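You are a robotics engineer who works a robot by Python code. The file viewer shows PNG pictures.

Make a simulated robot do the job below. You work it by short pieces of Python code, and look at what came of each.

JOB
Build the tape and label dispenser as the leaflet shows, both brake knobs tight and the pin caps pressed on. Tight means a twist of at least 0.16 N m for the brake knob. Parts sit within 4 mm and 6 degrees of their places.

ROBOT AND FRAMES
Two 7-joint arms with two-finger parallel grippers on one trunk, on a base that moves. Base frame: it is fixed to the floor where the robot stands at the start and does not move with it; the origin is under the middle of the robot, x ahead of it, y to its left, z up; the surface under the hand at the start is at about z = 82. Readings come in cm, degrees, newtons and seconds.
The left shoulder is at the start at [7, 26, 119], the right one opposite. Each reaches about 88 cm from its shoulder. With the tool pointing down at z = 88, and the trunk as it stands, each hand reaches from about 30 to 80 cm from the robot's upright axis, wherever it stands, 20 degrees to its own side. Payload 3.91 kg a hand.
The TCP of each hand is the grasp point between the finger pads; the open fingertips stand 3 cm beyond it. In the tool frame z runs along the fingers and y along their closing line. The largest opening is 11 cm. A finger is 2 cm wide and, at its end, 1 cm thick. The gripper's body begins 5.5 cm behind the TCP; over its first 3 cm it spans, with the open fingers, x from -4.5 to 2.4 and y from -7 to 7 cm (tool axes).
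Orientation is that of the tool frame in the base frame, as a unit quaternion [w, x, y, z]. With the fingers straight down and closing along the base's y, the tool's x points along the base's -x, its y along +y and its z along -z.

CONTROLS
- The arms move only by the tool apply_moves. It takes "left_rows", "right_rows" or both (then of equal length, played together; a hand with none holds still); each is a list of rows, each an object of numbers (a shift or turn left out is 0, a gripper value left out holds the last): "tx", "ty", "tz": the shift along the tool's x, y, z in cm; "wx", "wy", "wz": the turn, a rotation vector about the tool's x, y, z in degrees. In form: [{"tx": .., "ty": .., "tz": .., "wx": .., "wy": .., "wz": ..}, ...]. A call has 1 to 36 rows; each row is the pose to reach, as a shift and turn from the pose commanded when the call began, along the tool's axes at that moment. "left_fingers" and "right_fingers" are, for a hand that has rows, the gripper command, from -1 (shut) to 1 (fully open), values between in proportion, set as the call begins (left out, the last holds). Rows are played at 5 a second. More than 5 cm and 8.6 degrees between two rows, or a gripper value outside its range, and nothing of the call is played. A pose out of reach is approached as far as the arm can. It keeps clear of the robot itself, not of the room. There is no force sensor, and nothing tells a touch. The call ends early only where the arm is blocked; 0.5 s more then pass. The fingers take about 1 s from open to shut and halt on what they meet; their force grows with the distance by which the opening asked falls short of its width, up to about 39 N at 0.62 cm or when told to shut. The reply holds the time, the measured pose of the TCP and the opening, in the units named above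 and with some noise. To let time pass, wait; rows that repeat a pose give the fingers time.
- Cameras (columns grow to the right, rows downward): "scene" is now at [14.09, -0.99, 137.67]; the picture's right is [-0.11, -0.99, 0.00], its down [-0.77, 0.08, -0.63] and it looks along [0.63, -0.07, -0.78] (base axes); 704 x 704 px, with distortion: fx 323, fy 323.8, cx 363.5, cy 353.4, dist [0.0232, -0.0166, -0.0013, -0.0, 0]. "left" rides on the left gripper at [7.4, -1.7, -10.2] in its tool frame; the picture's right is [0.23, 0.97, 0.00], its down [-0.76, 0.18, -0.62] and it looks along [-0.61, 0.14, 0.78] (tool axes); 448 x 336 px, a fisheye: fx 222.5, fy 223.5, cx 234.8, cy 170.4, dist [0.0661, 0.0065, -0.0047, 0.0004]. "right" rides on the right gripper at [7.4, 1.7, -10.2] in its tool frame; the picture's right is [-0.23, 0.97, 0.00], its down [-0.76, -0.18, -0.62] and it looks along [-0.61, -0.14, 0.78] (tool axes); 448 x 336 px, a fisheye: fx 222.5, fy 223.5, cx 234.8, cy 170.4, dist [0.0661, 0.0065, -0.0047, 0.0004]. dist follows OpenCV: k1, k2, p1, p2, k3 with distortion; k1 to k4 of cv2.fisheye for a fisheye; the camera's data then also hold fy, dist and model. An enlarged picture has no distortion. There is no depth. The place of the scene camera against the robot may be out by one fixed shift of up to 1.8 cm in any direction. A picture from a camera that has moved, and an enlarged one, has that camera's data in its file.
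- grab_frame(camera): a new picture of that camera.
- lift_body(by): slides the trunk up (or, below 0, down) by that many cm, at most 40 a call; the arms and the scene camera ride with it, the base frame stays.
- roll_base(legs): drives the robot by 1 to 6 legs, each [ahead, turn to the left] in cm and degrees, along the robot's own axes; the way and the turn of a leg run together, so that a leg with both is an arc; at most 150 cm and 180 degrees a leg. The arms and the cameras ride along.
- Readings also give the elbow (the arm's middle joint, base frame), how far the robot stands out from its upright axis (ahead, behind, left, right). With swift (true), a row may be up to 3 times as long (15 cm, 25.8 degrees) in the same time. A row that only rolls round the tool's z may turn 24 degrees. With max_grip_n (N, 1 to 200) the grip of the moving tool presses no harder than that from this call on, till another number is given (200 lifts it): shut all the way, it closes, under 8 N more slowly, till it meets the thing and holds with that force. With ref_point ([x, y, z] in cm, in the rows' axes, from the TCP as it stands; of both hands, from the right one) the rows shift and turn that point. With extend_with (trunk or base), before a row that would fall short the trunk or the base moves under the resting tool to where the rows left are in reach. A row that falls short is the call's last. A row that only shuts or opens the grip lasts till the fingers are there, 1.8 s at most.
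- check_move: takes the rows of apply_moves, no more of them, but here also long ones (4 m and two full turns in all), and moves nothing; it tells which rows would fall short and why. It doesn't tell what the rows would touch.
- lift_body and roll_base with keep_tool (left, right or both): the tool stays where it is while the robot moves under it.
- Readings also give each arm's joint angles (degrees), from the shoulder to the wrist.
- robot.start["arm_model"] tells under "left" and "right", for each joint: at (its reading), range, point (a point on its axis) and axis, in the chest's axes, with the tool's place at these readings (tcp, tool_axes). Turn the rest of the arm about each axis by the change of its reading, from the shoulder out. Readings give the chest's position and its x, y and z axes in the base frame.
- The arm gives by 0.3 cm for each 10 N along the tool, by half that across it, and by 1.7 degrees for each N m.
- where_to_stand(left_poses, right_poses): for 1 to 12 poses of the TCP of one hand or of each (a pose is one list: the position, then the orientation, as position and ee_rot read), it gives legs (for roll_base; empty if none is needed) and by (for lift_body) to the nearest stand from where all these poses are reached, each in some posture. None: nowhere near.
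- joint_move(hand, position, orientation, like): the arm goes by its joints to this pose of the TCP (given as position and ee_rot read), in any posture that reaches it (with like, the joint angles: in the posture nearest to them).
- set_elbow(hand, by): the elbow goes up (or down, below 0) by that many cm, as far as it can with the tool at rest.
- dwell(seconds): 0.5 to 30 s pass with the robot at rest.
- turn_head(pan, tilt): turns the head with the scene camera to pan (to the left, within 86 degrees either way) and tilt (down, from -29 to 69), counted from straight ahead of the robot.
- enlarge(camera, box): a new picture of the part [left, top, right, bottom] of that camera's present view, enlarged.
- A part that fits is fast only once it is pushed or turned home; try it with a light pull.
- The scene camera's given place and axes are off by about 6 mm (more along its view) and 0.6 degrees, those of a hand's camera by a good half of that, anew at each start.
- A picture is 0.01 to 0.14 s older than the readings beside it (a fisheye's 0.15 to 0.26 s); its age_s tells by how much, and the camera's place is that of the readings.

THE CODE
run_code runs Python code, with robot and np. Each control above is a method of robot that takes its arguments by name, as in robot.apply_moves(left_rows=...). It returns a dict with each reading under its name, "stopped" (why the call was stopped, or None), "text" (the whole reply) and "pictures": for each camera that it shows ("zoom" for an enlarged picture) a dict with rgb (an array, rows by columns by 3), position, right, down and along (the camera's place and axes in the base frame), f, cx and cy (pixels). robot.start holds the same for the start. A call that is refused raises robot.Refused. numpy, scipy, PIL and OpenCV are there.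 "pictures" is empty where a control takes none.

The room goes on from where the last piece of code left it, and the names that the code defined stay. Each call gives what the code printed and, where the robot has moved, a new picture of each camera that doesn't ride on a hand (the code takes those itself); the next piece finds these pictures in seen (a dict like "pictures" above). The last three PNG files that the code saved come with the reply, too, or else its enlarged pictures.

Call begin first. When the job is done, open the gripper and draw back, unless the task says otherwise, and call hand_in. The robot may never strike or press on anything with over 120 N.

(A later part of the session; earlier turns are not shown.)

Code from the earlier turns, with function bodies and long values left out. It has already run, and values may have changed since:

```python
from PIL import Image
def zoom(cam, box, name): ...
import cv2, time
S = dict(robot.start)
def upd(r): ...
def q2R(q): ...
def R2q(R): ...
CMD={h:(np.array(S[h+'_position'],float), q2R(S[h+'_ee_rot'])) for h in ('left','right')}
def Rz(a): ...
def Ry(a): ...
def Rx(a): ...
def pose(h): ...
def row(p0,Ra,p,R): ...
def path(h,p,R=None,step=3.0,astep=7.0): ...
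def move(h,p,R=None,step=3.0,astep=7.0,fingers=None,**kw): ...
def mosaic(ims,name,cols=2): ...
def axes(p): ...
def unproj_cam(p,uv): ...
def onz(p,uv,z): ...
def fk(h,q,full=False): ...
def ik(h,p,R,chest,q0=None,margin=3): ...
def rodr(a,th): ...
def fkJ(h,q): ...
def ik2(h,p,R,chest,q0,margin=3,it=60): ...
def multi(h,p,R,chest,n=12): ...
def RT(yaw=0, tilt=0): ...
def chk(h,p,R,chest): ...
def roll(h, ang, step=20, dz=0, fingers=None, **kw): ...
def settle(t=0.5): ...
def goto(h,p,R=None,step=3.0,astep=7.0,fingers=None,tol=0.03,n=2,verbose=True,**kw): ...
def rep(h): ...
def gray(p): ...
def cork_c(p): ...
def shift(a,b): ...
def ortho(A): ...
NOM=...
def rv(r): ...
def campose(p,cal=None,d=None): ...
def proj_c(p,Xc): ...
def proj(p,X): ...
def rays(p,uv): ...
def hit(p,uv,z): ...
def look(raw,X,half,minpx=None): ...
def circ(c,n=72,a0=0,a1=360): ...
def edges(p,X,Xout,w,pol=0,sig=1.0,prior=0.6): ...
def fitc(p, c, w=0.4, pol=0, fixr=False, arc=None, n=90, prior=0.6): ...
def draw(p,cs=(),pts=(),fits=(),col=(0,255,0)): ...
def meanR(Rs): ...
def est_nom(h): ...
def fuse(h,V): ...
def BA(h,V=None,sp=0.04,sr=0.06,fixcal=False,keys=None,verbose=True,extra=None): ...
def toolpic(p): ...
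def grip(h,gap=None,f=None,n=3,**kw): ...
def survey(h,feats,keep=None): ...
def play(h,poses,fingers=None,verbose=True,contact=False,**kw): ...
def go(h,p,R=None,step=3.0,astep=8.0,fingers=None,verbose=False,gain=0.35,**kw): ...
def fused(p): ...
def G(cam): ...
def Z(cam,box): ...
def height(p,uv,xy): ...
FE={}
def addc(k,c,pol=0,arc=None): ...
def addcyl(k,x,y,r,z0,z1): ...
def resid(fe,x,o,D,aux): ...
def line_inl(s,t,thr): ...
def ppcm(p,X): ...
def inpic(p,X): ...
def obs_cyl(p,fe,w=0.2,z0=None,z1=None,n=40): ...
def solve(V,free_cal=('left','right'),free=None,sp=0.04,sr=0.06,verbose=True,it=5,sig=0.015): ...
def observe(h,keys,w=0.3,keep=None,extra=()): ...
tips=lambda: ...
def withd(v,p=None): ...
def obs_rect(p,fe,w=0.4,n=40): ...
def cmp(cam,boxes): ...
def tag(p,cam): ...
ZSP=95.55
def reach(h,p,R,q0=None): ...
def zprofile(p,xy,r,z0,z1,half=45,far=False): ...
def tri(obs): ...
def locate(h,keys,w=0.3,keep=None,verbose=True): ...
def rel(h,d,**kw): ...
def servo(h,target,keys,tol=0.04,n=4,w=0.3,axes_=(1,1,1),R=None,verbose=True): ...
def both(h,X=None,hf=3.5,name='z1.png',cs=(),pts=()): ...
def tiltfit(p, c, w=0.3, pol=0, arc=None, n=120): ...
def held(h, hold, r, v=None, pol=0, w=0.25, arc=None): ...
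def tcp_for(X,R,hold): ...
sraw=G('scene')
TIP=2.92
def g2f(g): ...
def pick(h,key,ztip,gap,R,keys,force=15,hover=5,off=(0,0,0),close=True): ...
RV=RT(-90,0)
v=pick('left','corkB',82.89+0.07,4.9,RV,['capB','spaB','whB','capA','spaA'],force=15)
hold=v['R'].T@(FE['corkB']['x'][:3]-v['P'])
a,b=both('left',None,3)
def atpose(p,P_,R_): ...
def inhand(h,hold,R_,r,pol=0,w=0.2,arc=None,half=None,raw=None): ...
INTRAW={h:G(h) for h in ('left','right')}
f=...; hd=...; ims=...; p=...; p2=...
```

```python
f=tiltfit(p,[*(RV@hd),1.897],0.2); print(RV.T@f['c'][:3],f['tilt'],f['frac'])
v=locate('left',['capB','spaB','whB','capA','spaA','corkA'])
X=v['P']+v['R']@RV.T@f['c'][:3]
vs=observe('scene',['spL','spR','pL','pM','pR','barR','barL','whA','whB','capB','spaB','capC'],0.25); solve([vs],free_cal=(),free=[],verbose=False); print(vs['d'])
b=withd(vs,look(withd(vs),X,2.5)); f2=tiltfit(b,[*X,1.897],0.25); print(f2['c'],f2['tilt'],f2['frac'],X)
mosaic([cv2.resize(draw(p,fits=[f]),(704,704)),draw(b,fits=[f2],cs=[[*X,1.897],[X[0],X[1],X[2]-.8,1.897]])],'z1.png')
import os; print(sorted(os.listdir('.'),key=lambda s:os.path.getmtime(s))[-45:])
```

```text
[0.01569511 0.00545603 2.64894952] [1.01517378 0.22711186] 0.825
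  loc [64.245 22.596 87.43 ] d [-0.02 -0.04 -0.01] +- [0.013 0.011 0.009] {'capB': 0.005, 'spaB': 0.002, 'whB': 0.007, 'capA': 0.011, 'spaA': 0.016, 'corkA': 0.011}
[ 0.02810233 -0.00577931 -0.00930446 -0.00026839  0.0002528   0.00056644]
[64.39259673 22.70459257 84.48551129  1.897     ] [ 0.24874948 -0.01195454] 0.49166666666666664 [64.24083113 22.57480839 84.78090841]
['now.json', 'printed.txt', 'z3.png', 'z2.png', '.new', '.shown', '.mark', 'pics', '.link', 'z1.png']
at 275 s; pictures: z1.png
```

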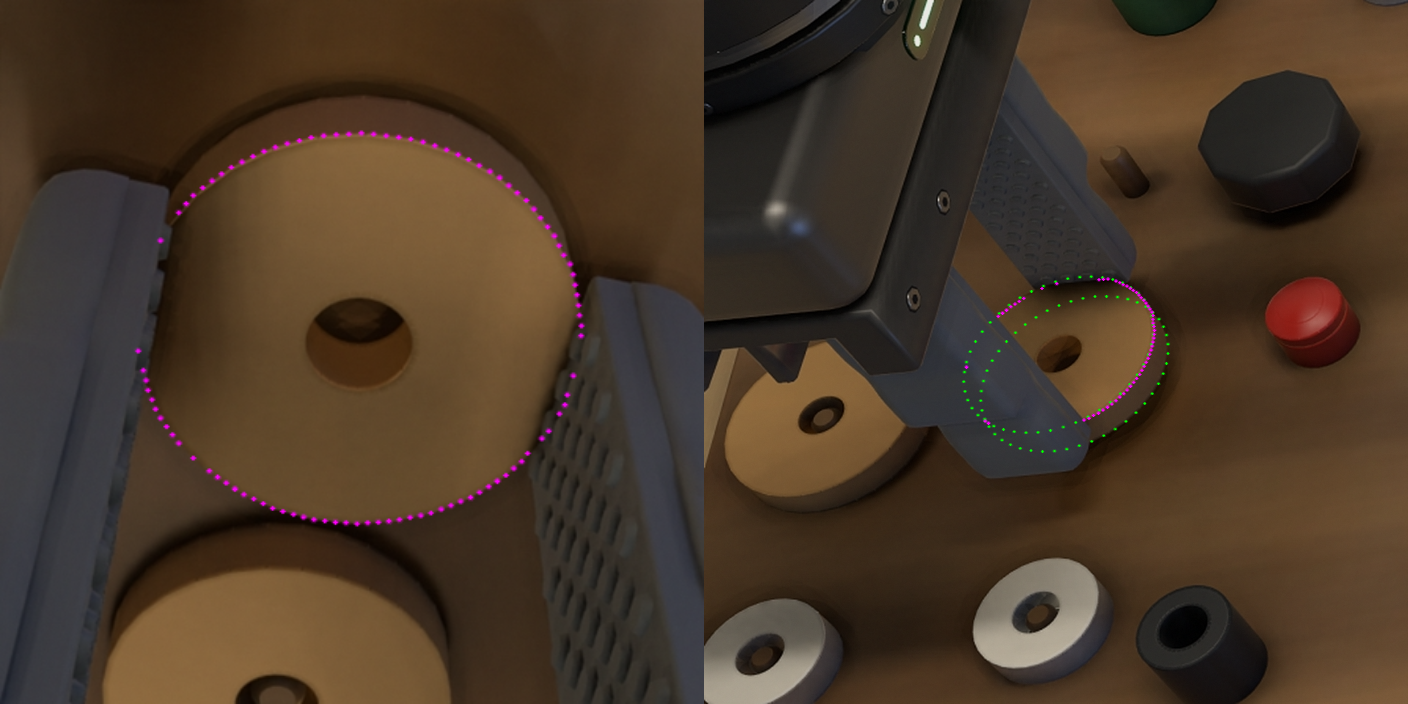

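```python
fs=sorted([f for f in os.listdir('pics') if f.endswith('.png')],key=lambda s:int(s.split('_')[0]))
print(fs[-60:])
sel=[f for f in fs[-60:] if 'zoom' in f or 'left' in f]
ims=[]
for f in sel[:32]:
    im=cv2.resize(np.array(Image.open('pics/'+f).convert('RGB')),(220,220)); cv2.putText(im,f,(3,14),0,0.5,(0,255,255),1); ims.append(im)
mosaic(ims,'z1.png',8)
```

```text
['927_left.png', '928_zoom.png', '929_zoom.png', '930_zoom.png', '931_zoom.png', '932_zoom.png', '933_zoom.png', '934_scene.png', '935_scene.png', '936_zoom.png', '943_left.png', '944_zoom.png', '945_zoom.png', '946_zoom.png', '947_zoom.png', '948_zoom.png', '949_zoom.png', '952_left.png', '953_zoom.png', '954_zoom.png', '955_zoom.png', '956_zoom.png', '957_zoom.png', '962_left.png', '963_zoom.png', '969_left.png', '970_zoom.png', '971_left.png', '972_zoom.png', '973_scene.png', '974_zoom.png', '975_scene.png', '976_left.png', '977_right.png', '978_zoom.png', '979_zoom.png', '985_zoom.png', '986_zoom.png', '987_scene.png', '988_left.png', '989_zoom.png', '990_zoom.png', '991_zoom.png', '992_zoom.png', '993_zoom.png', '994_zoom.png', '995_scene.png', '996_zoom.png', '997_zoom.png', '998_zoom.png', '999_zoom.png', '1000_zoom.png', '1001_zoom.png', '1002_zoom.png', '1003_zoom.png', '1004_zoom.png', '1005_zoom.png', '1006_zoom.png', '1007_zoom.png', '1008_zoom.png']
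at 275 s; pictures: z1.png
```

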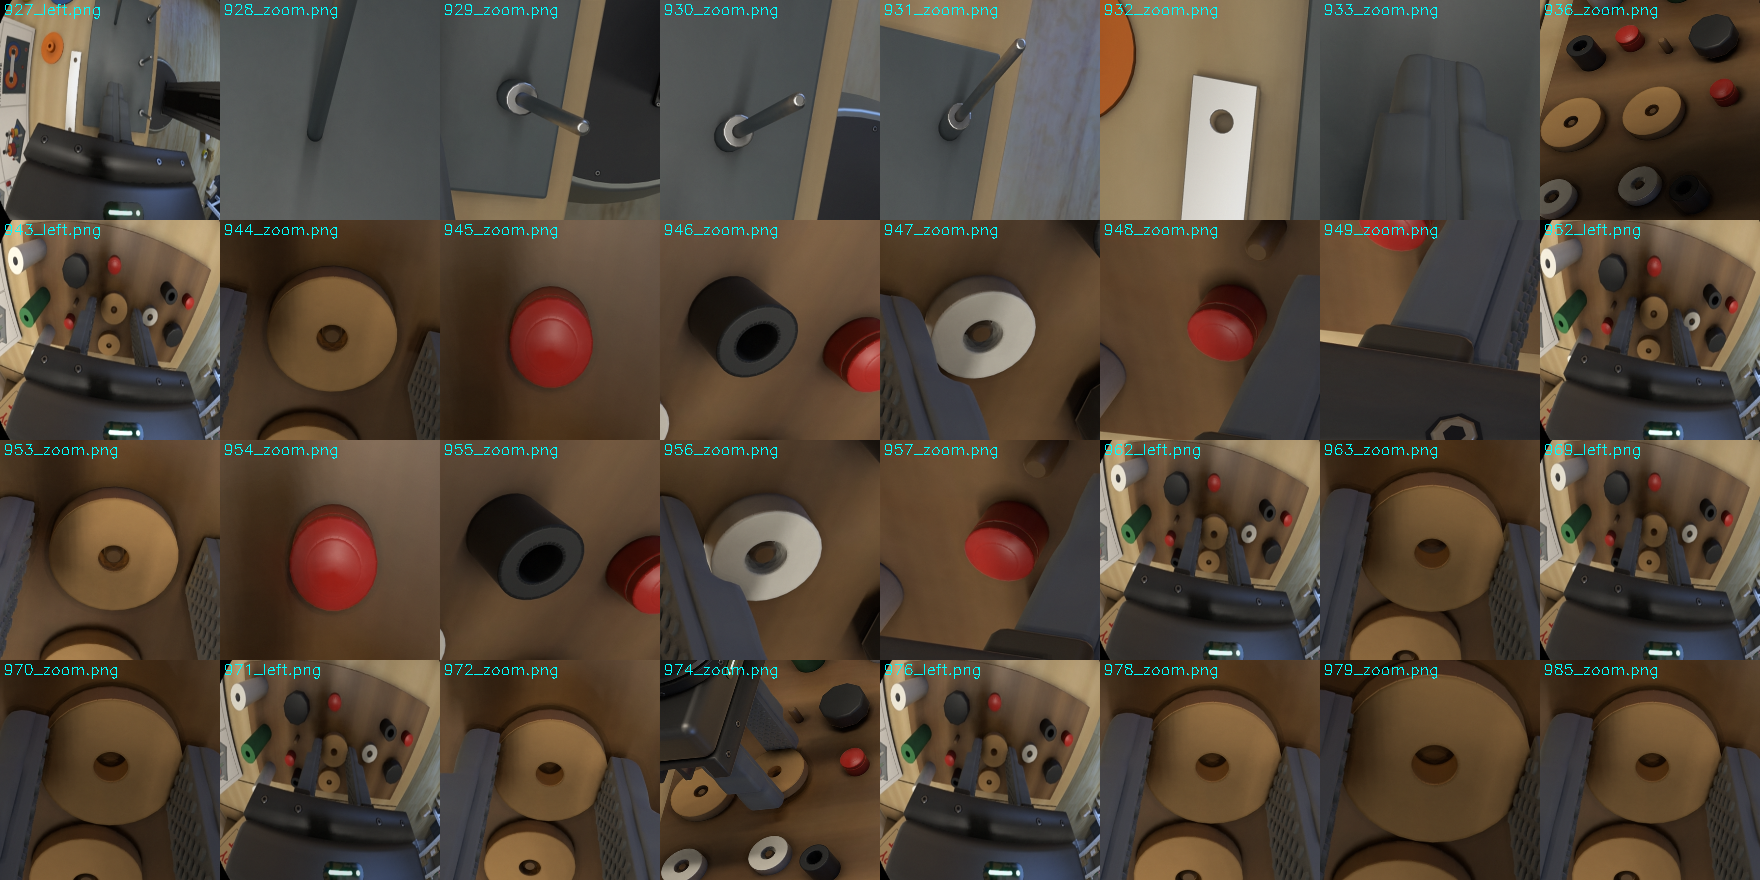

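```python
def inhand3(h,hold,R_,r,pol=0,w=0.35,arc=None):
    raw=atpose(INTRAW[h],np.zeros(3),R_); X=R_@hold
    p=atpose(look(raw,X,r+.7),np.zeros(3),R_); f=tiltfit(p,[*X,r],w,pol,arc)
    return R_.T@f['c'][:3],f,p
x=FE['corkB']['x']
rel('left',[x[0]-64.245,x[1]-22.58,-(84.78-83.68)+0.08],step=0.4)
grip('left',4.9)
v=locate('left',['capB','spaB','whB','capA']); f=fitc(withd(v,look(withd(v),x[:3],2.5)),x,0.3); print(f['c']); x[:2]=f['c'][:2]
tgt=np.array([x[0],x[1],82.89+TIP+0.0])
v=servo('left',tgt,['corkB','capB','spaB','whB','capA'],tol=0.04)
hold=v['R'].T@(x[:3]-v['P']); print('hold',hold.round(3))
def mon(h,hold,R_,r,tag_=''):
    hd,f,p=inhand3(h,hold,R_,r); print(tag_,hd.round(3),f['tilt'].round(1),round(f['frac'],2),'gap',S[h+'_finger_gap'],'t',S['clock']); return hd
print(grip('left',f=-1,max_grip_n=8)); hd=mon('left',hold,RV,1.897,'closed')
settle(2); hd=mon('left',hd,RV,1.897,'wait')
rel('left',[0,0,1.2],step=0.4); hd=mon('left',hd,RV,1.897,'lift')
for i in range(3): settle(1.5); hd=mon('left',hd,RV,1.897,'wait')
for i in range(2):
    rel('left',[0,0,1]); hd=mon('left',hd,RV,1.897,'up'); rel('left',[0,0,-1]); hd=mon('left',hd,RV,1.897,'down')
a,b=both('left',None,3)
```

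```text
loc [64.191 22.523 86.433] d [-0.   -0.02 -0.05] +- [0.013 0.012 0.01 ] {'capB': 0.005, 'spaB': 0.003, 'whB': 0.005, 'capA': 0.006}
[64.19262817 22.5179758  83.68168289  1.90286682]
  servo e [ 0.001 -0.006 -0.622] +- [0.012 0.011 0.009] ['corkB', 'capB', 'spaB', 'whB', 'capA']
servo: error too large
hold [ 2.00e-03 -2.00e-03  2.75e+00]
3.47
closed [0.005 0.009 2.768] [0.7 0.3] 0.77 gap 3.47 t 281.0
wait [0.009 0.01  2.757] [0.8 0.3] 0.78 gap 3.47 t 283.0
lift [0.018 0.006 2.742] [0.9 0.1] 0.72 gap 3.47 t 284.6
wait [0.015 0.004 2.751] [0.9 0.1] 0.73 gap 3.47 t 286.1
wait [0.014 0.005 2.752] [0.9 0.1] 0.74 gap 3.47 t 287.6
wait [0.015 0.004 2.75 ] [0.8 0.1] 0.73 gap 3.47 t 289.1
up [-0.045  0.031  2.863] [ 1.9 -0.4] 0.71 gap 3.47 t 290.2
down [0.01  0.003 2.768] [0.9 0. ] 0.73 gap 3.47 t 291.3
up [-0.044  0.03   2.859] [ 2.  -0.5] 0.7 gap 3.47 t 292.4
down [0.006 0.004 2.775] [ 1.  -0.1] 0.72 gap 3.47 t 293.6
at 294 s; pictures: scene, z1.png
```

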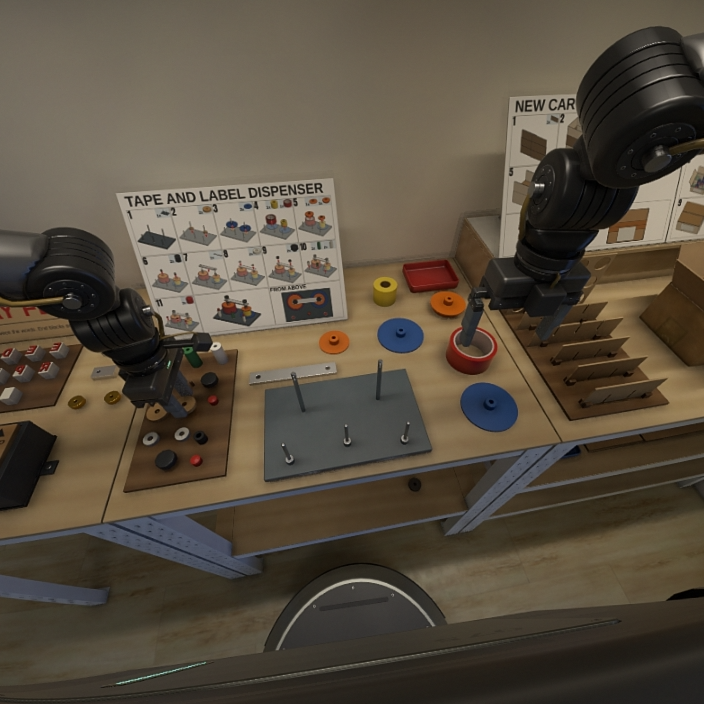

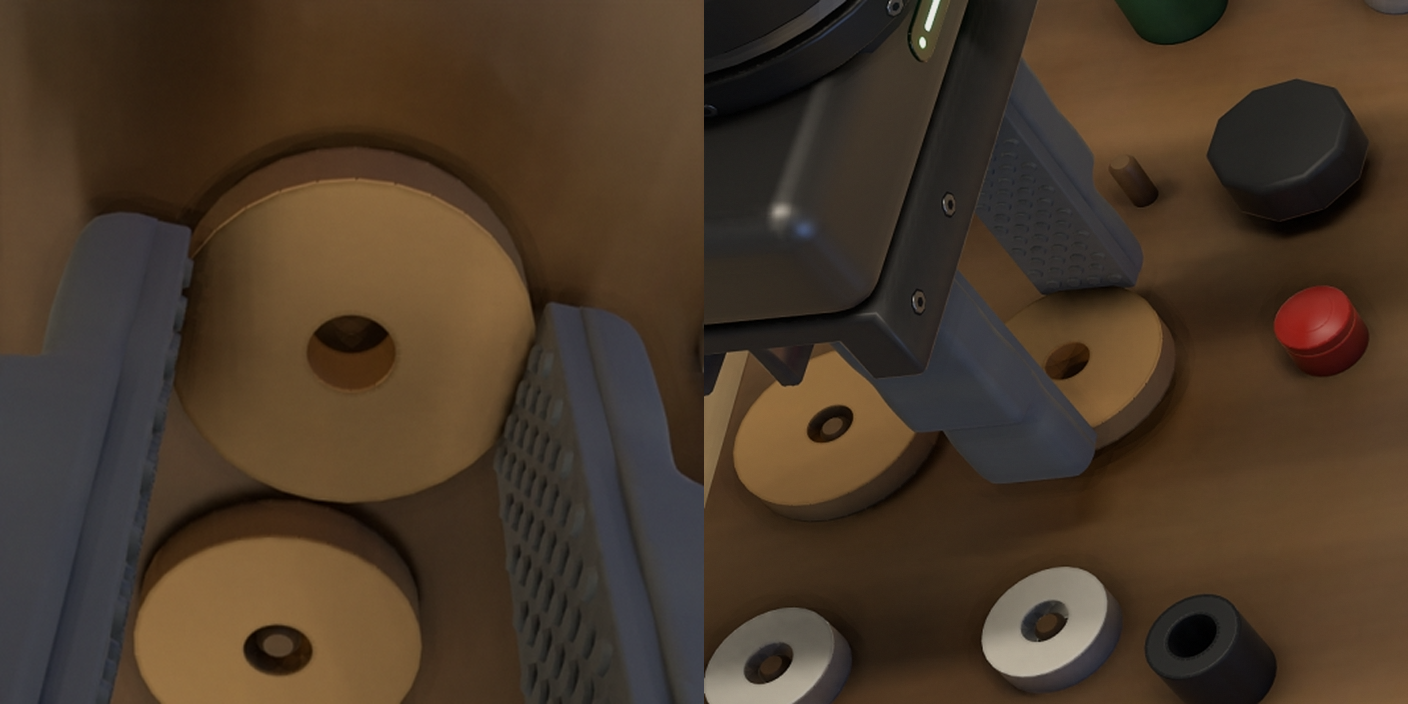

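```python
rel('left',[0,0,-1.15],step=0.4); grip('left',4.9)
v=locate('left',['capB','spaB','whB','capA']); f=fitc(withd(v,look(withd(v),x[:3],2.5)),x,0.3); print(f['c']); x[:2]=f['c'][:2]
tgt=np.array([x[0],x[1],82.89+TIP+0.03])
rel('left',tgt-v['P'],step=0.3)
v=servo('left',tgt,['corkB','capB','spaB','whB','capA'],tol=0.05,n=2)
hold=v['R'].T@(x[:3]-v['P']); print('hold',hold.round(3))
print(grip('left',f=-1,max_grip_n=8)); hd=mon('left',hold,RV,1.897,'closed')
settle(2); hd=mon('left',hd,RV,1.897,'wait')
rel('left',[0,0,1.2],step=0.4); hd=mon('left',hd,RV,1.897,'lift')
for i in range(3): settle(1.5); hd=mon('left',hd,RV,1.897,'wait')
for i in range(2):
    rel('left',[0,0,1]); hd=mon('left',hd,RV,1.897,'up'); rel('left',[0,0,-1]); hd=mon('left',hd,RV,1.897,'down')
a,b=both('left',None,3)
```

```text
loc [64.188 22.537 86.52 ] d [-0.05  0.01 -0.02] +- [0.013 0.012 0.01 ] {'capB': 0.004, 'spaB': 0.003, 'whB': 0.005, 'capA': 0.005}
[64.1834538  22.53370536 83.68168289  1.90606979]
  servo e [-0.025 -0.014 -0.019] +- [0.012 0.011 0.009] ['corkB', 'capB', 'spaB', 'whB', 'capA']
hold [0.01  0.021 2.178]
3.49
closed [0.014 0.012 2.15 ] [0.9 0.3] 0.83 gap 3.49 t 300.4
wait [0.017 0.011 2.145] [0.8 0.3] 0.82 gap 3.49 t 302.4
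lift [0.031 0.007 2.122] [0.8 0.1] 0.79 gap 3.49 t 304.1
wait [0.031 0.007 2.122] [0.8 0.1] 0.79 gap 3.49 t 305.6
wait [0.03  0.007 2.124] [0.8 0.1] 0.79 gap 3.49 t 307.1
wait [0.029 0.007 2.126] [0.9 0.1] 0.78 gap 3.49 t 308.6
up [0.023 0.01  2.138] [ 1.1 -0.1] 0.8 gap 3.49 t 309.8
down [0.031 0.007 2.123] [0.9 0.1] 0.81 gap 3.49 t 310.9
up [0.027 0.008 2.129] [1. 0.] 0.81 gap 3.49 t 312.2
down [0.03  0.007 2.124] [0.9 0.1] 0.79 gap 3.49 t 313.2
at 313 s; pictures: scene, z1.png
```

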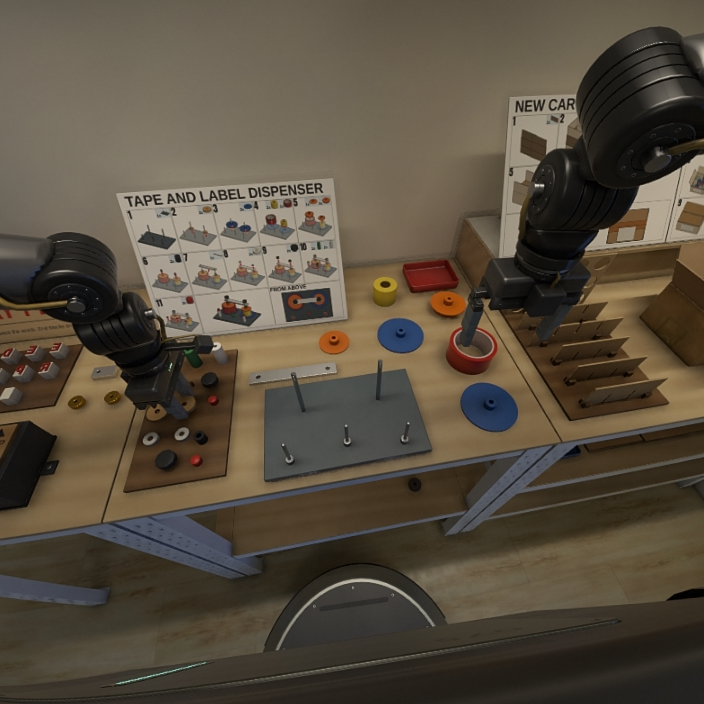

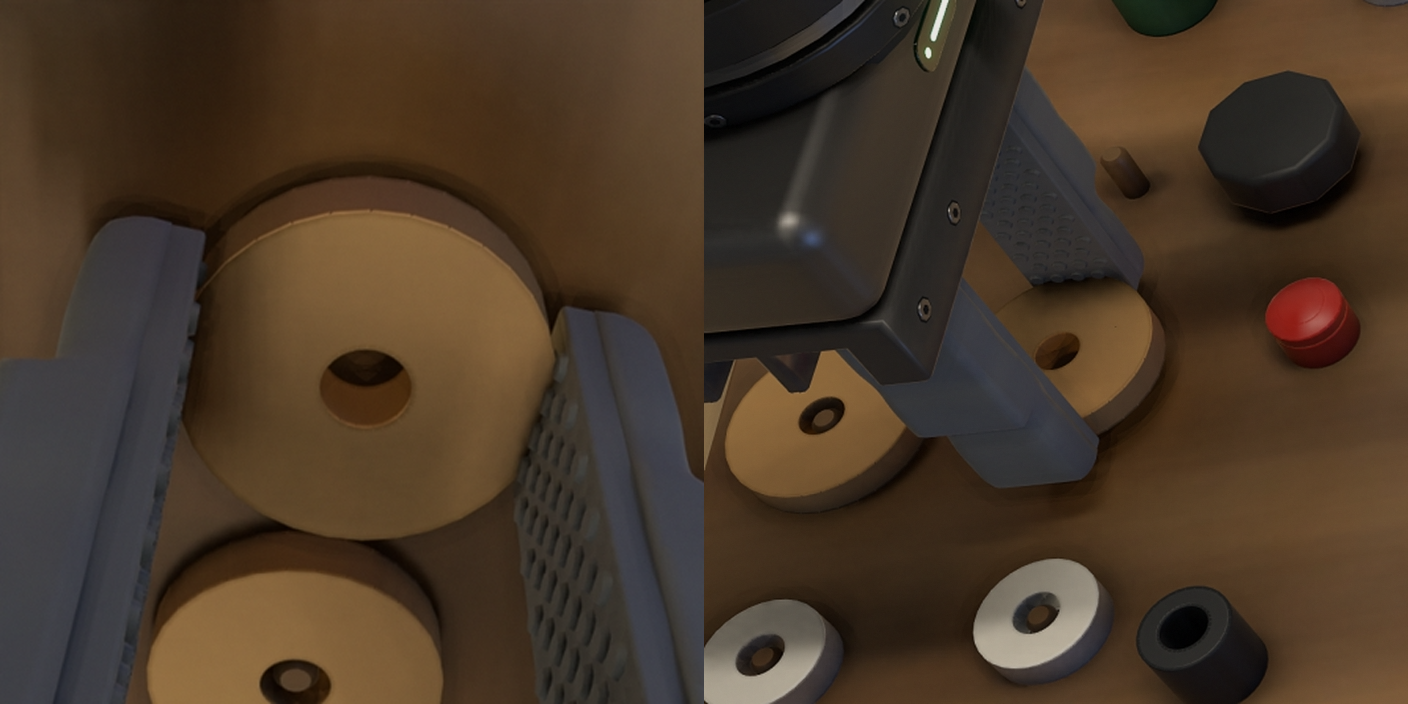

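```python
PLK=['plate','spL','spR','pL','pM','pR']
SK=['spL','spR','pL','pM','pR','barR','barL','capB','capC','spaB','whB']
def scene_loc(keys=None):
    vs=observe('scene',keys or SK,0.25); solve([vs],free_cal=(),free=[],verbose=False,it=3); return vs
def align(h,hold,X,keys,tol=0.035,n=5,w=0.3,ztol=0.12):
    # bring the held point (tool frame) to X
    for i in range(n+1):
        v=locate(h,keys,w,verbose=False); e=np.array(X)-(v['P']+v['R']@hold)
        print('  align e',e.round(3),'+-',v['cov'][:3].round(3),list(v['ob']))
        if (np.abs(e[:2]).max()<tol and abs(e[2])<ztol) or i==n: break
        if np.abs(e).max()>0.8: print('align: error too large'); break
        rel(h,e*[1,1,abs(e[2])>ztol*.6])
    return v,e
sp=FE['spL']['x']; hold=hd.copy()
go('left',[64.2,22.5,100.5],RV,step=1.5); hd=mon('left',hold,RV,1.897,'high')
go('left',tcp_for([sp[0],sp[1],ZSP+0.8+1.5],RV,hold),RV,step=1.5); hd=mon('left',hold,RV,1.897,'over')
if S['left_finger_gap']>3.3:
    hold=hd; X=[sp[0],sp[1],ZSP+0.8+0.4]
    go('left',tcp_for(X,RV,hold),RV,step=0.6)
    v,e=align('left',hold,X,PLK+['barR','barL'])
    vs=scene_loc(); Xh=v['P']+v['R']@hold
    b=withd(vs,look(withd(vs),Xh-[0,0,1],2.8)); f=fitc(b,[*Xh,1.897],0.2); print('scene',f['c'].round(3),f['frac'])
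    a=withd(v,look(withd(v),Xh-[0,0,3],4))
    mosaic([cv2.resize(draw(a,cs=[[*sp[:2],83.52,.4]]),(704,704)),draw(b,fits=[f],cs=[[*sp[:2],ZSP,.28]])],'z1.png')
```

```text
high [0.023 0.012 2.138] [1.  0.1] 0.79 gap 3.49 t 316.1
over [0.008 0.014 2.129] [-0.4  0.1] 0.69 gap 3.49 t 320.2
  align e [ 0.022  0.132 -0.063] +- [0.019 0.015 0.011] ['plate', 'pL', 'pM', 'barR', 'barL']
  align e [-0.022 -0.042 -0.046] +- [0.019 0.015 0.011] ['plate', 'pL', 'pM', 'barR', 'barL']
  align e [-0.026 -0.042 -0.05 ] +- [0.019 0.015 0.011] ['plate', 'pL', 'pM', 'barR', 'barL']
  align e [ 0.093  0.039 -0.043] +- [0.013 0.015 0.011] ['plate', 'spL', 'pL', 'pM', 'barR', 'barL']
  align e [-0.038 -0.037 -0.025] +- [0.019 0.015 0.011] ['plate', 'pL', 'pM', 'barR', 'barL']
  align e [-0.032 -0.036 -0.025] +- [0.019 0.015 0.011] ['plate', 'pL', 'pM', 'barR', 'barL']
scene [61.184  0.787 96.775  1.927] 0.5
at 326 s; pictures: scene, z1.png
```

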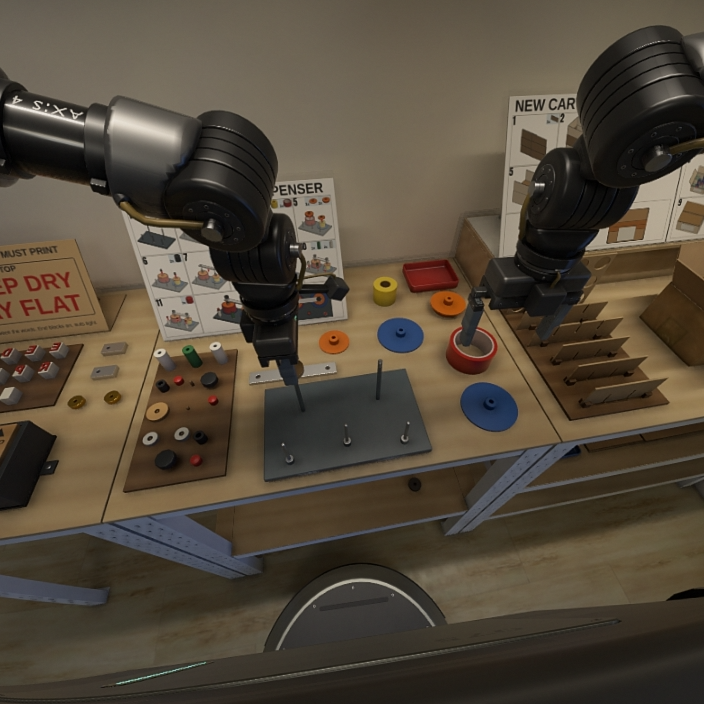

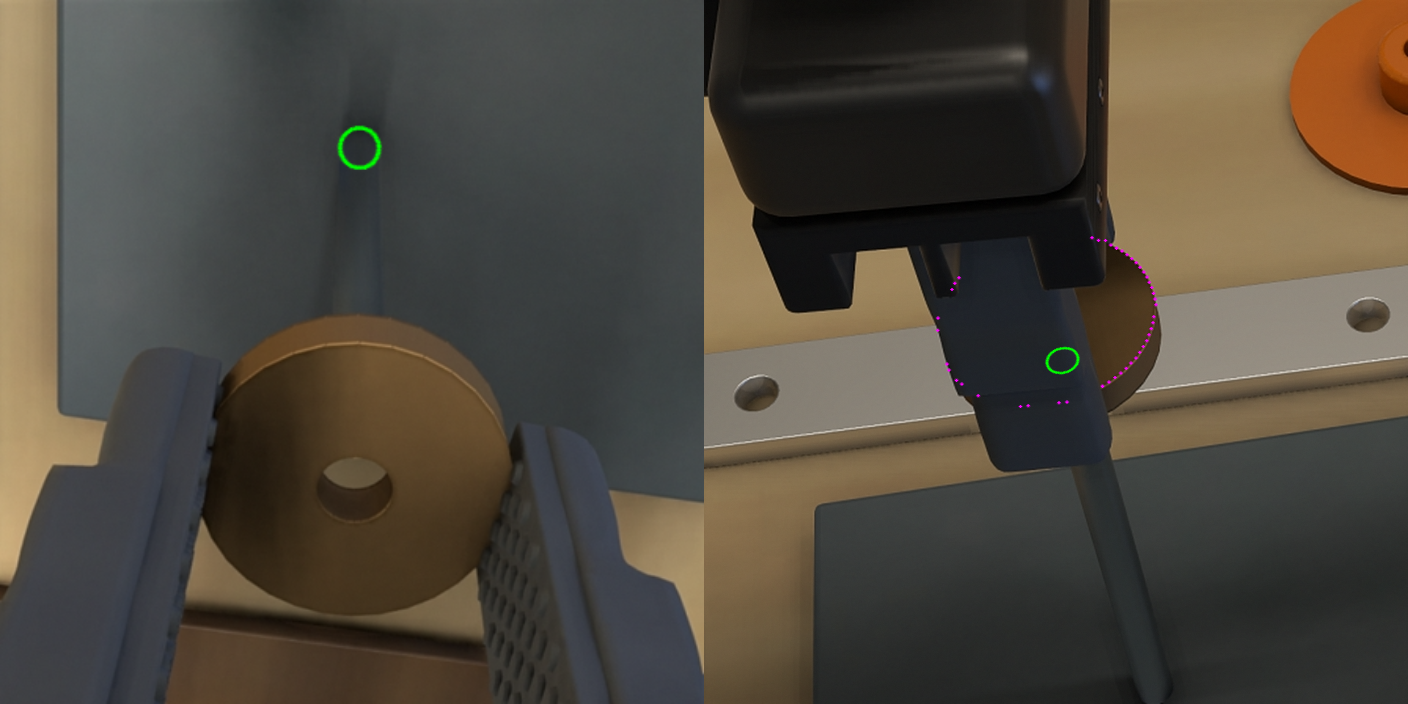

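```python
rel('left',[0,0,-1.1],step=0.25,verbose=True)
hd=mon('left',hold,RV,1.897,'in')
v=locate('left',PLK+['barR','barL']); print((v['P']+v['R']@hd).round(3))
a,b=both('left',None,2.6)
```

```text
left at [61.11  0.66 97.88] err [ 0.02 -0.07  0.08] rot [-0.1  0.1  0.1] gap 3.49 j [ 113    7 -112  109  -65   16  -79] t 327.9
in [-0.018  0.016  2.174] [ 0.1 -0. ] 0.78 gap 3.49 t 327.9
  loc [61.168  0.625 97.814] d [-0.01 -0.02 -0.05] +- [0.018 0.014 0.011] {'plate': 0.032, 'pL': 0.007, 'pM': 0.003, 'barR': 0.008, 'barL': 0.008}
[61.15   0.642 95.64 ]
at 328 s; pictures: scene, z1.png
```

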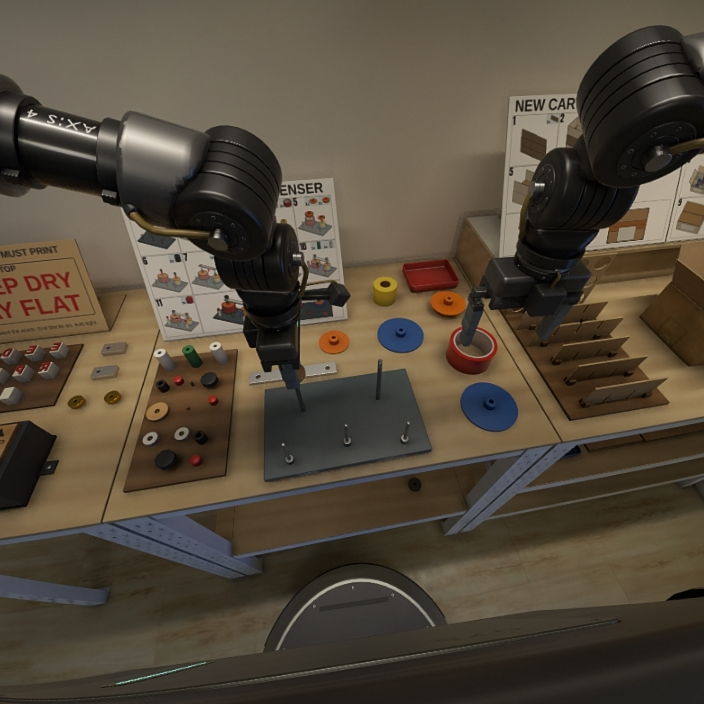

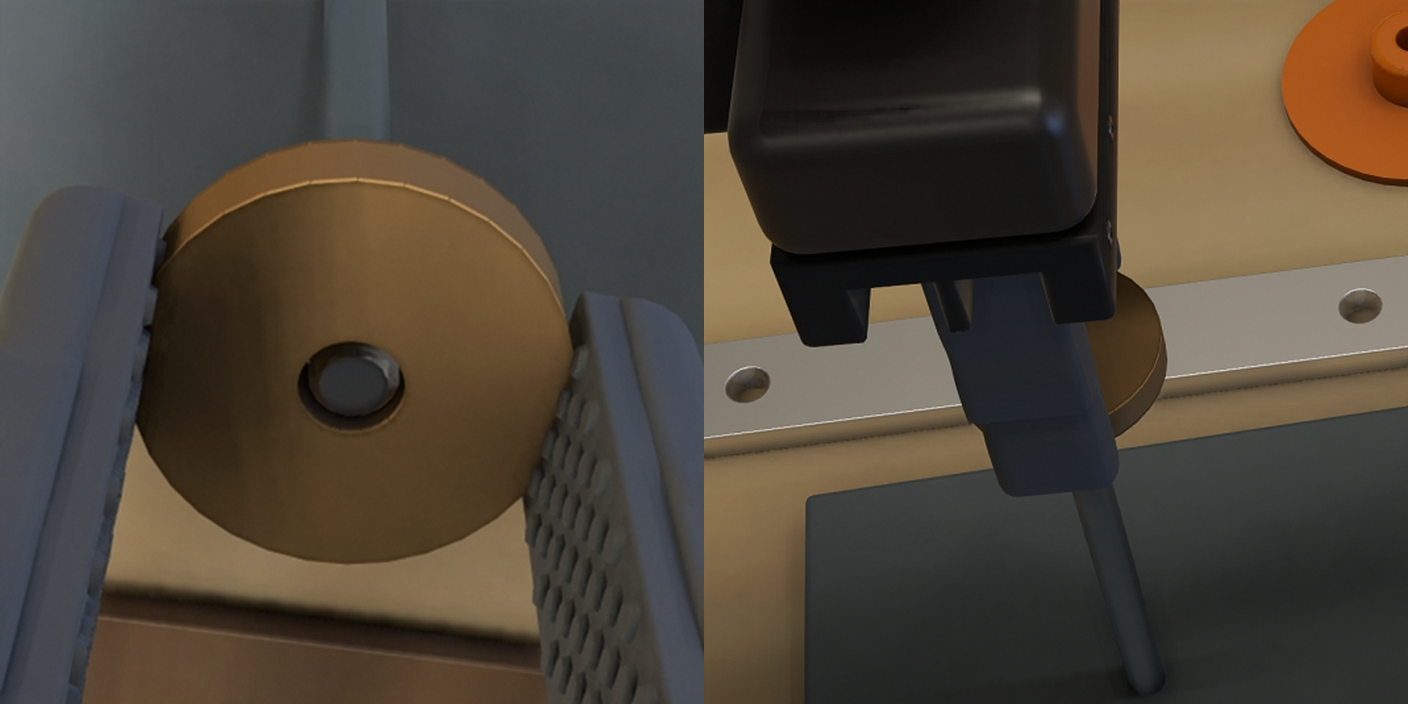

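```python
rel('left',[sp[0]-61.16,sp[1]-0.64,90.5-97.82],step=0.6,verbose=True)
hd=mon('left',hold,RV,1.897,'low')
print(grip('left',4.9))
rel('left',[0,0,10.5],step=2)
def check(k,c,w=0.4,arc=None,name='z1.png',hf=None,pol=0):
    vs=scene_loc(); b=withd(vs,look(withd(vs),c[:3],hf or c[3]+1.5)); f=tiltfit(b,c,w,pol,arc); f2=fitc(b,c,w,pol,arc=arc)
    print(k,'free',f['c'].round(2),'tilt',f['tilt'].round(1),round(f['frac'],2),'| at z',f2['c'].round(2),'off',(f2['c'][:2]-c[:2]).round(2))
    Image.fromarray(draw(b,cs=[c])).save(name); return f
go('left',[63.98,27.87,100.5],RV)
check('corkL',np.array([sp[0],sp[1],84.3,1.897]))
```

```text
left at [61.    0.86 90.55] err [-0.05  0.07  0.07] rot [-0.1  0.1  0.1] gap 3.49 j [ 105    6 -116  107  -63    7  -81] t 331.4
low [-0.01   0.014  2.159] [ 0. -0.] 0.72 gap 3.49 t 331.4
4.86
corkL free [61.25  0.72 84.16  1.9 ] tilt [ 0.2 -0.2] 0.93 | at z [61.17  0.7  84.3   1.89] off [ 0.05 -0.  ]
at 338 s; pictures: scene, z1.png
```

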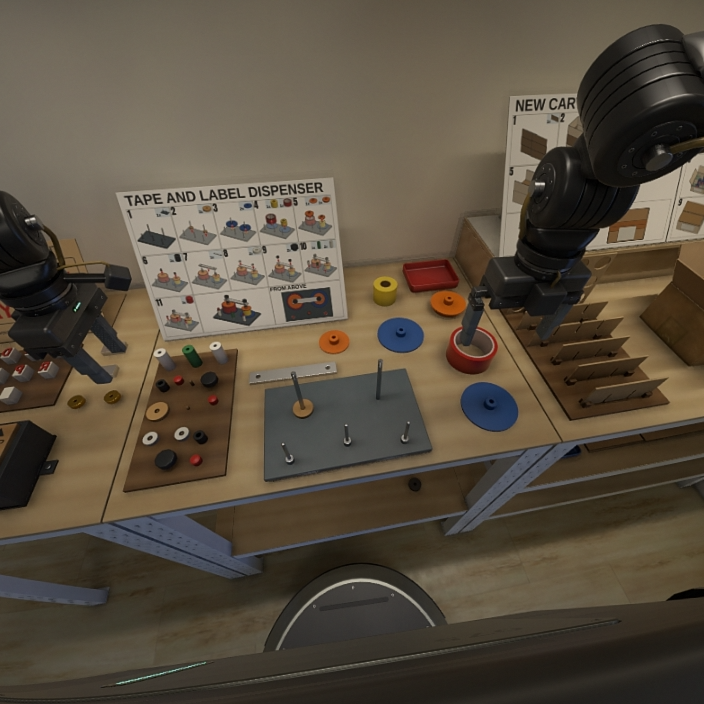

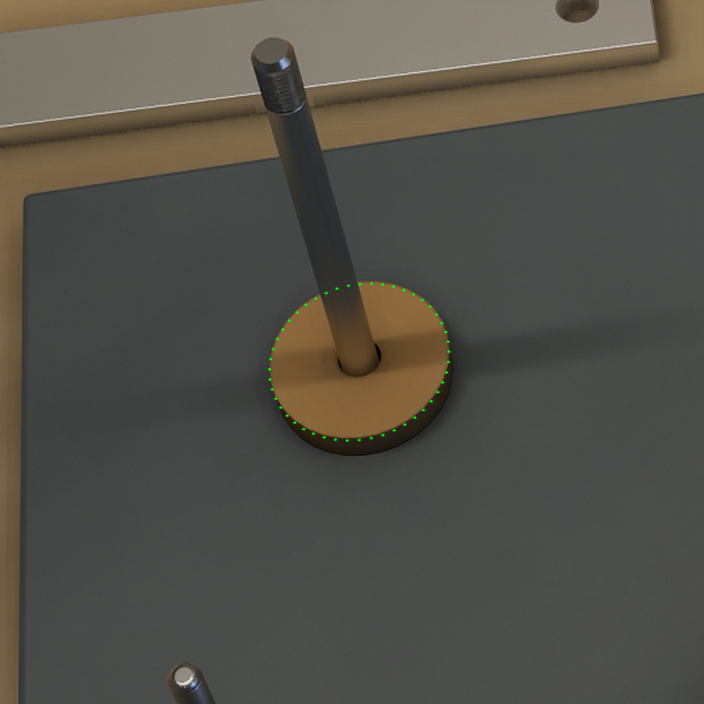

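```python
addc('corkL',[61.16,0.70,84.3,1.897],0)
v=pick('left','corkA',82.89+0.03,4.9,RV,['capB','spaB','whA','whB','capA','spaA'],force=8)
hold=v['R'].T@(FE['corkA']['x'][:3]-v['P']); print(hold.round(3))
hd=mon('left',hold,RV,1.897,'closed'); settle(1.5); hd=mon('left',hd,RV,1.897,'wait')
a,b=both('left',None,3)
```

```text
servo e [-0.024 -0.056 -0.078] +- [0.014 0.012 0.006] ['corkA', 'spaB', 'whA', 'whB', 'capA', 'spaA']
  servo e [-0.004 -0.004  0.036] +- [0.013 0.011 0.006] ['corkA', 'spaB', 'whA', 'whB', 'capA', 'spaA']
gap 3.73
[2.00e-03 1.00e-02 2.13e+00]
closed [2.000e-03 7.000e-03 2.142e+00] [0.7 0.5] 0.89 gap 3.73 t 345.3
wait [0.009 0.01  2.125] [0.7 0.5] 0.9 gap 3.73 t 346.8
at 347 s; pictures: scene, z1.png
```

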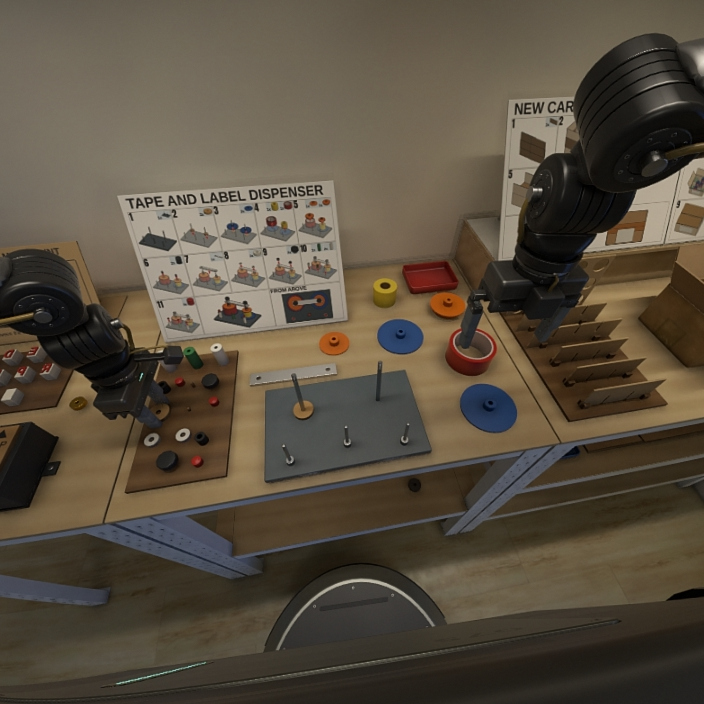

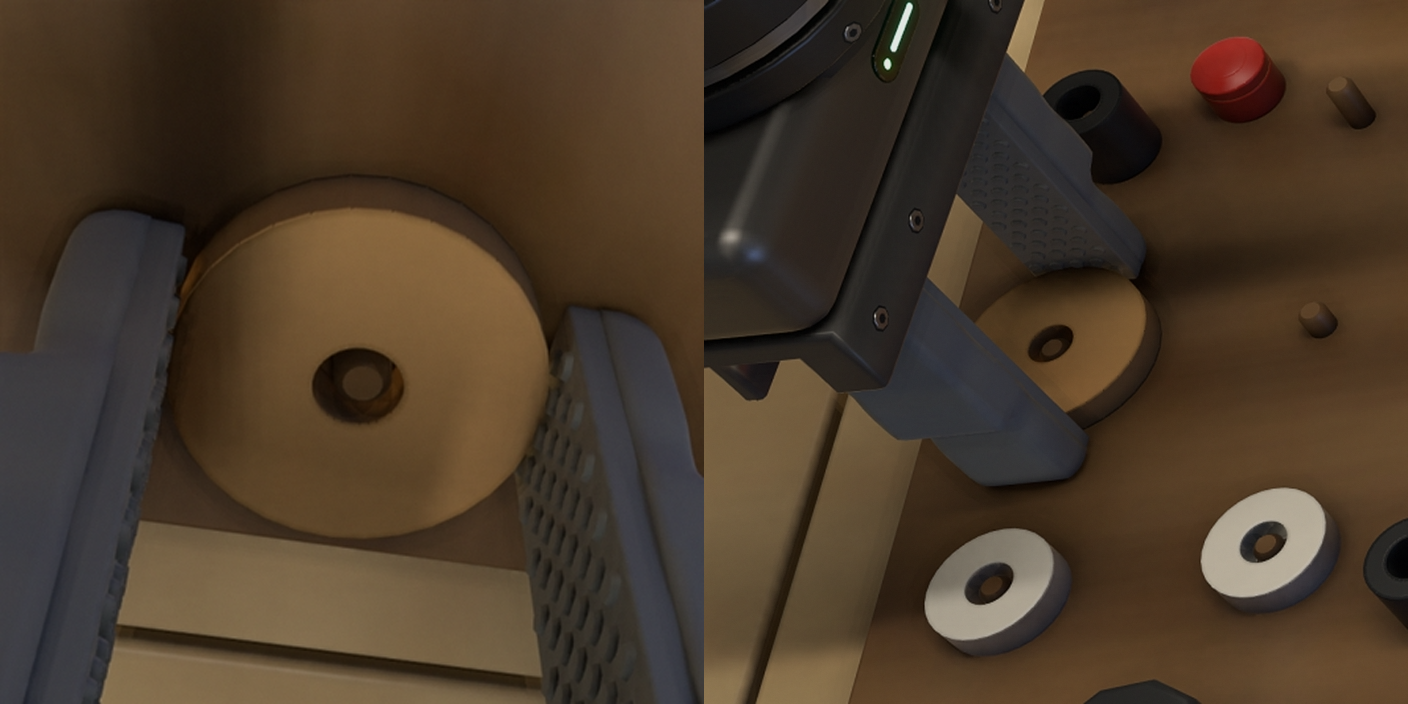

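```python
grip('left',4.9); rel('left',[0,0,1.2])
RV2=RT(-65,0)
v=pick('left','corkA',82.89+0.03,4.9,RV2,['capB','spaB','whA','whB','capA','spaA'],force=8,hover=1.3)
hold=v['R'].T@(FE['corkA']['x'][:3]-v['P']); print(hold.round(3))
hd=mon('left',hold,RV2,1.897,'closed')
rel('left',[0,0,1.2],step=0.4); hd=mon('left',hd,RV2,1.897,'lift')
settle(3); hd=mon('left',hd,RV2,1.897,'wait')
rel('left',[0,0,1]); rel('left',[0,0,-1]); hd=mon('left',hd,RV2,1.897,'down')
a,b=both('left',None,3)
```

```text
servo e [-0.034  0.027 -0.032] +- [0.011 0.013 0.007] ['corkA', 'capB', 'spaB', 'whB', 'capA', 'spaA']
  servo e [-0.075  0.012  0.031] +- [0.009 0.012 0.006] ['corkA', 'capB', 'spaB', 'whB', 'capA', 'spaA']
  servo e [ 0.015 -0.007 -0.059] +- [0.013 0.012 0.008] ['corkA', 'spaB', 'whB', 'capA', 'spaA']
gap 3.5
[ 0.016 -0.009  2.225]
closed [0.003 0.009 2.202] [0.5 0.7] 0.87 gap 3.5 t 357.4
lift [0.015 0.01  2.178] [0.8 0.6] 0.79 gap 3.5 t 359.2
wait [0.013 0.011 2.183] [0.8 0.6] 0.78 gap 3.5 t 362.2
down [0.019 0.01  2.171] [0.7 0.7] 0.79 gap 3.5 t 364.5
at 365 s; pictures: scene, z1.png
```

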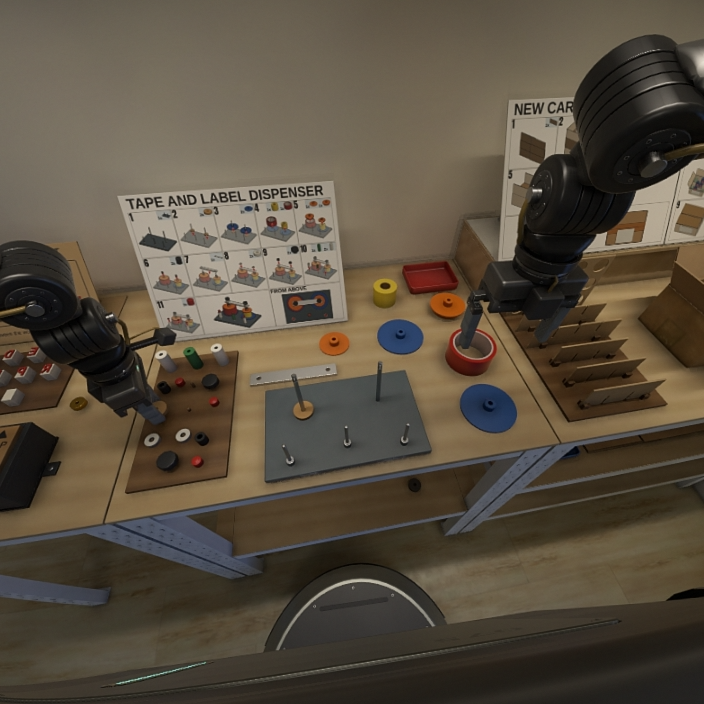

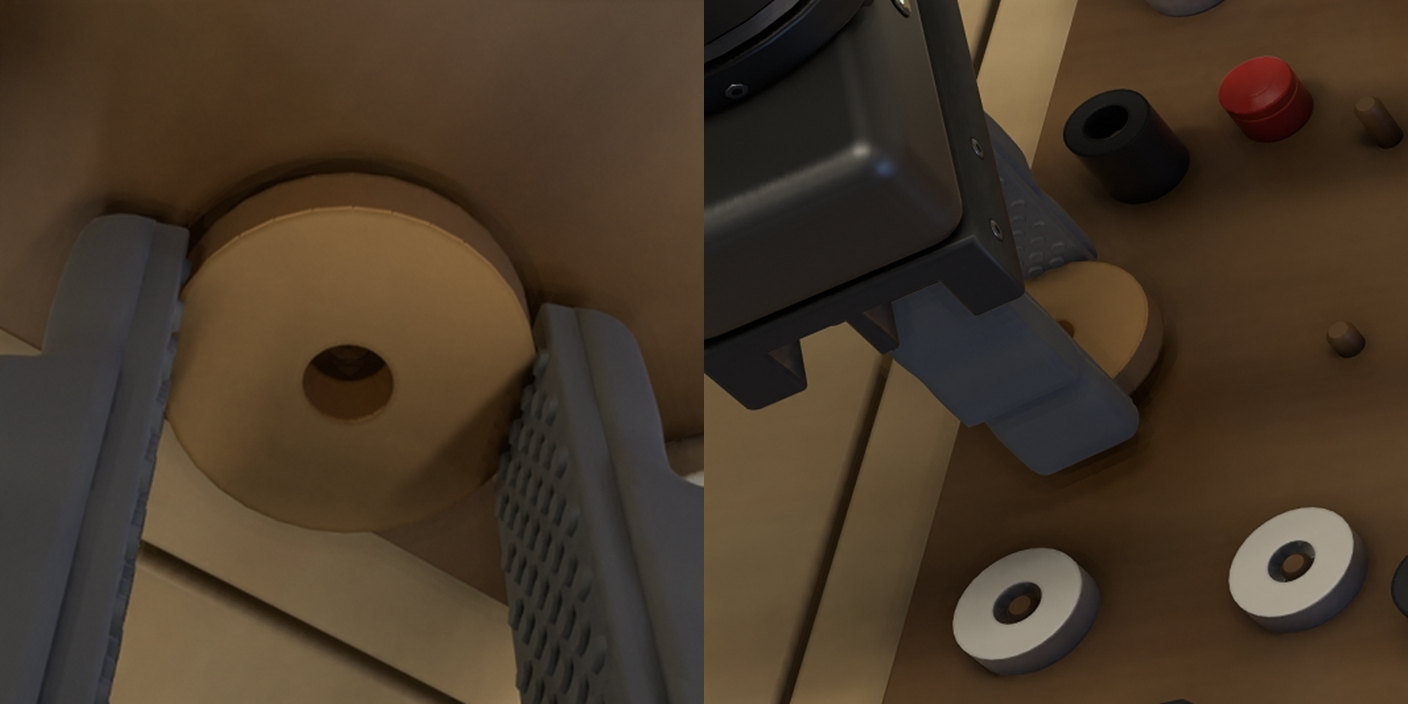

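```python
print(S['right_position'],CMD['right'][0],S['chest position'])
go('right',[58,-46,112],RT(0),verbose=True)
hold=hd.copy(); sp=FE['spR']['x']
go('left',[64,27.9,100.5],RV2,step=1.5)
go('left',tcp_for([sp[0],sp[1],ZSP+0.8+1.8],RV,hold),RV,step=1.5,verbose=True); hd=mon('left',hold,RV,1.897,'over')
if S['left_finger_gap']>3.3:
    hold=hd; X=[sp[0],sp[1],ZSP+0.8+0.4]
    go('left',tcp_for(X,RV,hold),RV,step=0.6)
    v,e=align('left',hold,X,PLK+['barR','blue2','blue2h'],tol=0.055)
    if np.abs(e[:2]).max()<0.08:
        rel('left',[0,0,-1.1],step=0.25,verbose=True); hd=mon('left',hold,RV,1.897,'in')
        v=locate('left',PLK+['barR','blue2','blue2h']); print((v['P']+v['R']@hd).round(3))
a,b=both('left',None,2.6)
```

```text
[59.77, -31.89, 103.9] [ 59.937  -31.993  103.9755] [15.09, -4.96, 119.68]
right at [ 57.92 -46.   111.96] err [-0.08  0.   -0.04] rot [ 0.2 -0.2 -0.1] gap 10.95 j [ 146   53 -132  116  -82   30  -36] t 366.8
left at [ 61.98 -13.61 100.23] err [-0.14  0.04 -0.09] rot [-0.   0.  -0.2] gap 3.5 j [ 113  -14 -108   84  -69   25  -82] t 376.4
over [0.012 0.012 2.143] [-0.3  0.5] 0.82 gap 3.5 t 376.4
  align e [-0.126  0.138  0.11 ] +- [0.014 0.019 0.015] ['plate', 'spR', 'pR', 'barR']
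  align e [ 0.023 -0.073  0.011] +- [0.014 0.018 0.014] ['plate', 'spL', 'spR', 'pM', 'pR', 'barR']
  align e [0.017 0.048 0.019] +- [0.014 0.018 0.015] ['plate', 'spL', 'spR', 'pM', 'pR', 'barR']
left at [ 62.12 -13.69  97.78] err [ 0.04 -0.03 -0.07] rot [ 0.  -0.  -0.1] gap 3.5 j [ 110  -14 -110   84  -67   22  -82] t 381.8
in [-2.000e-03  1.100e-02  2.169e+00] [-0.2  0.5] 0.82 gap 3.5 t 381.8
  loc [ 62.097 -13.664  97.759] d [ 0.04  0.05 -0.03] +- [0.014 0.018 0.014] {'plate': 0.022, 'spR': 0.005, 'pR': 0.007, 'barR': 0.022}
[ 62.086 -13.659  95.59 ]
at 382 s; pictures: scene, z1.png
```

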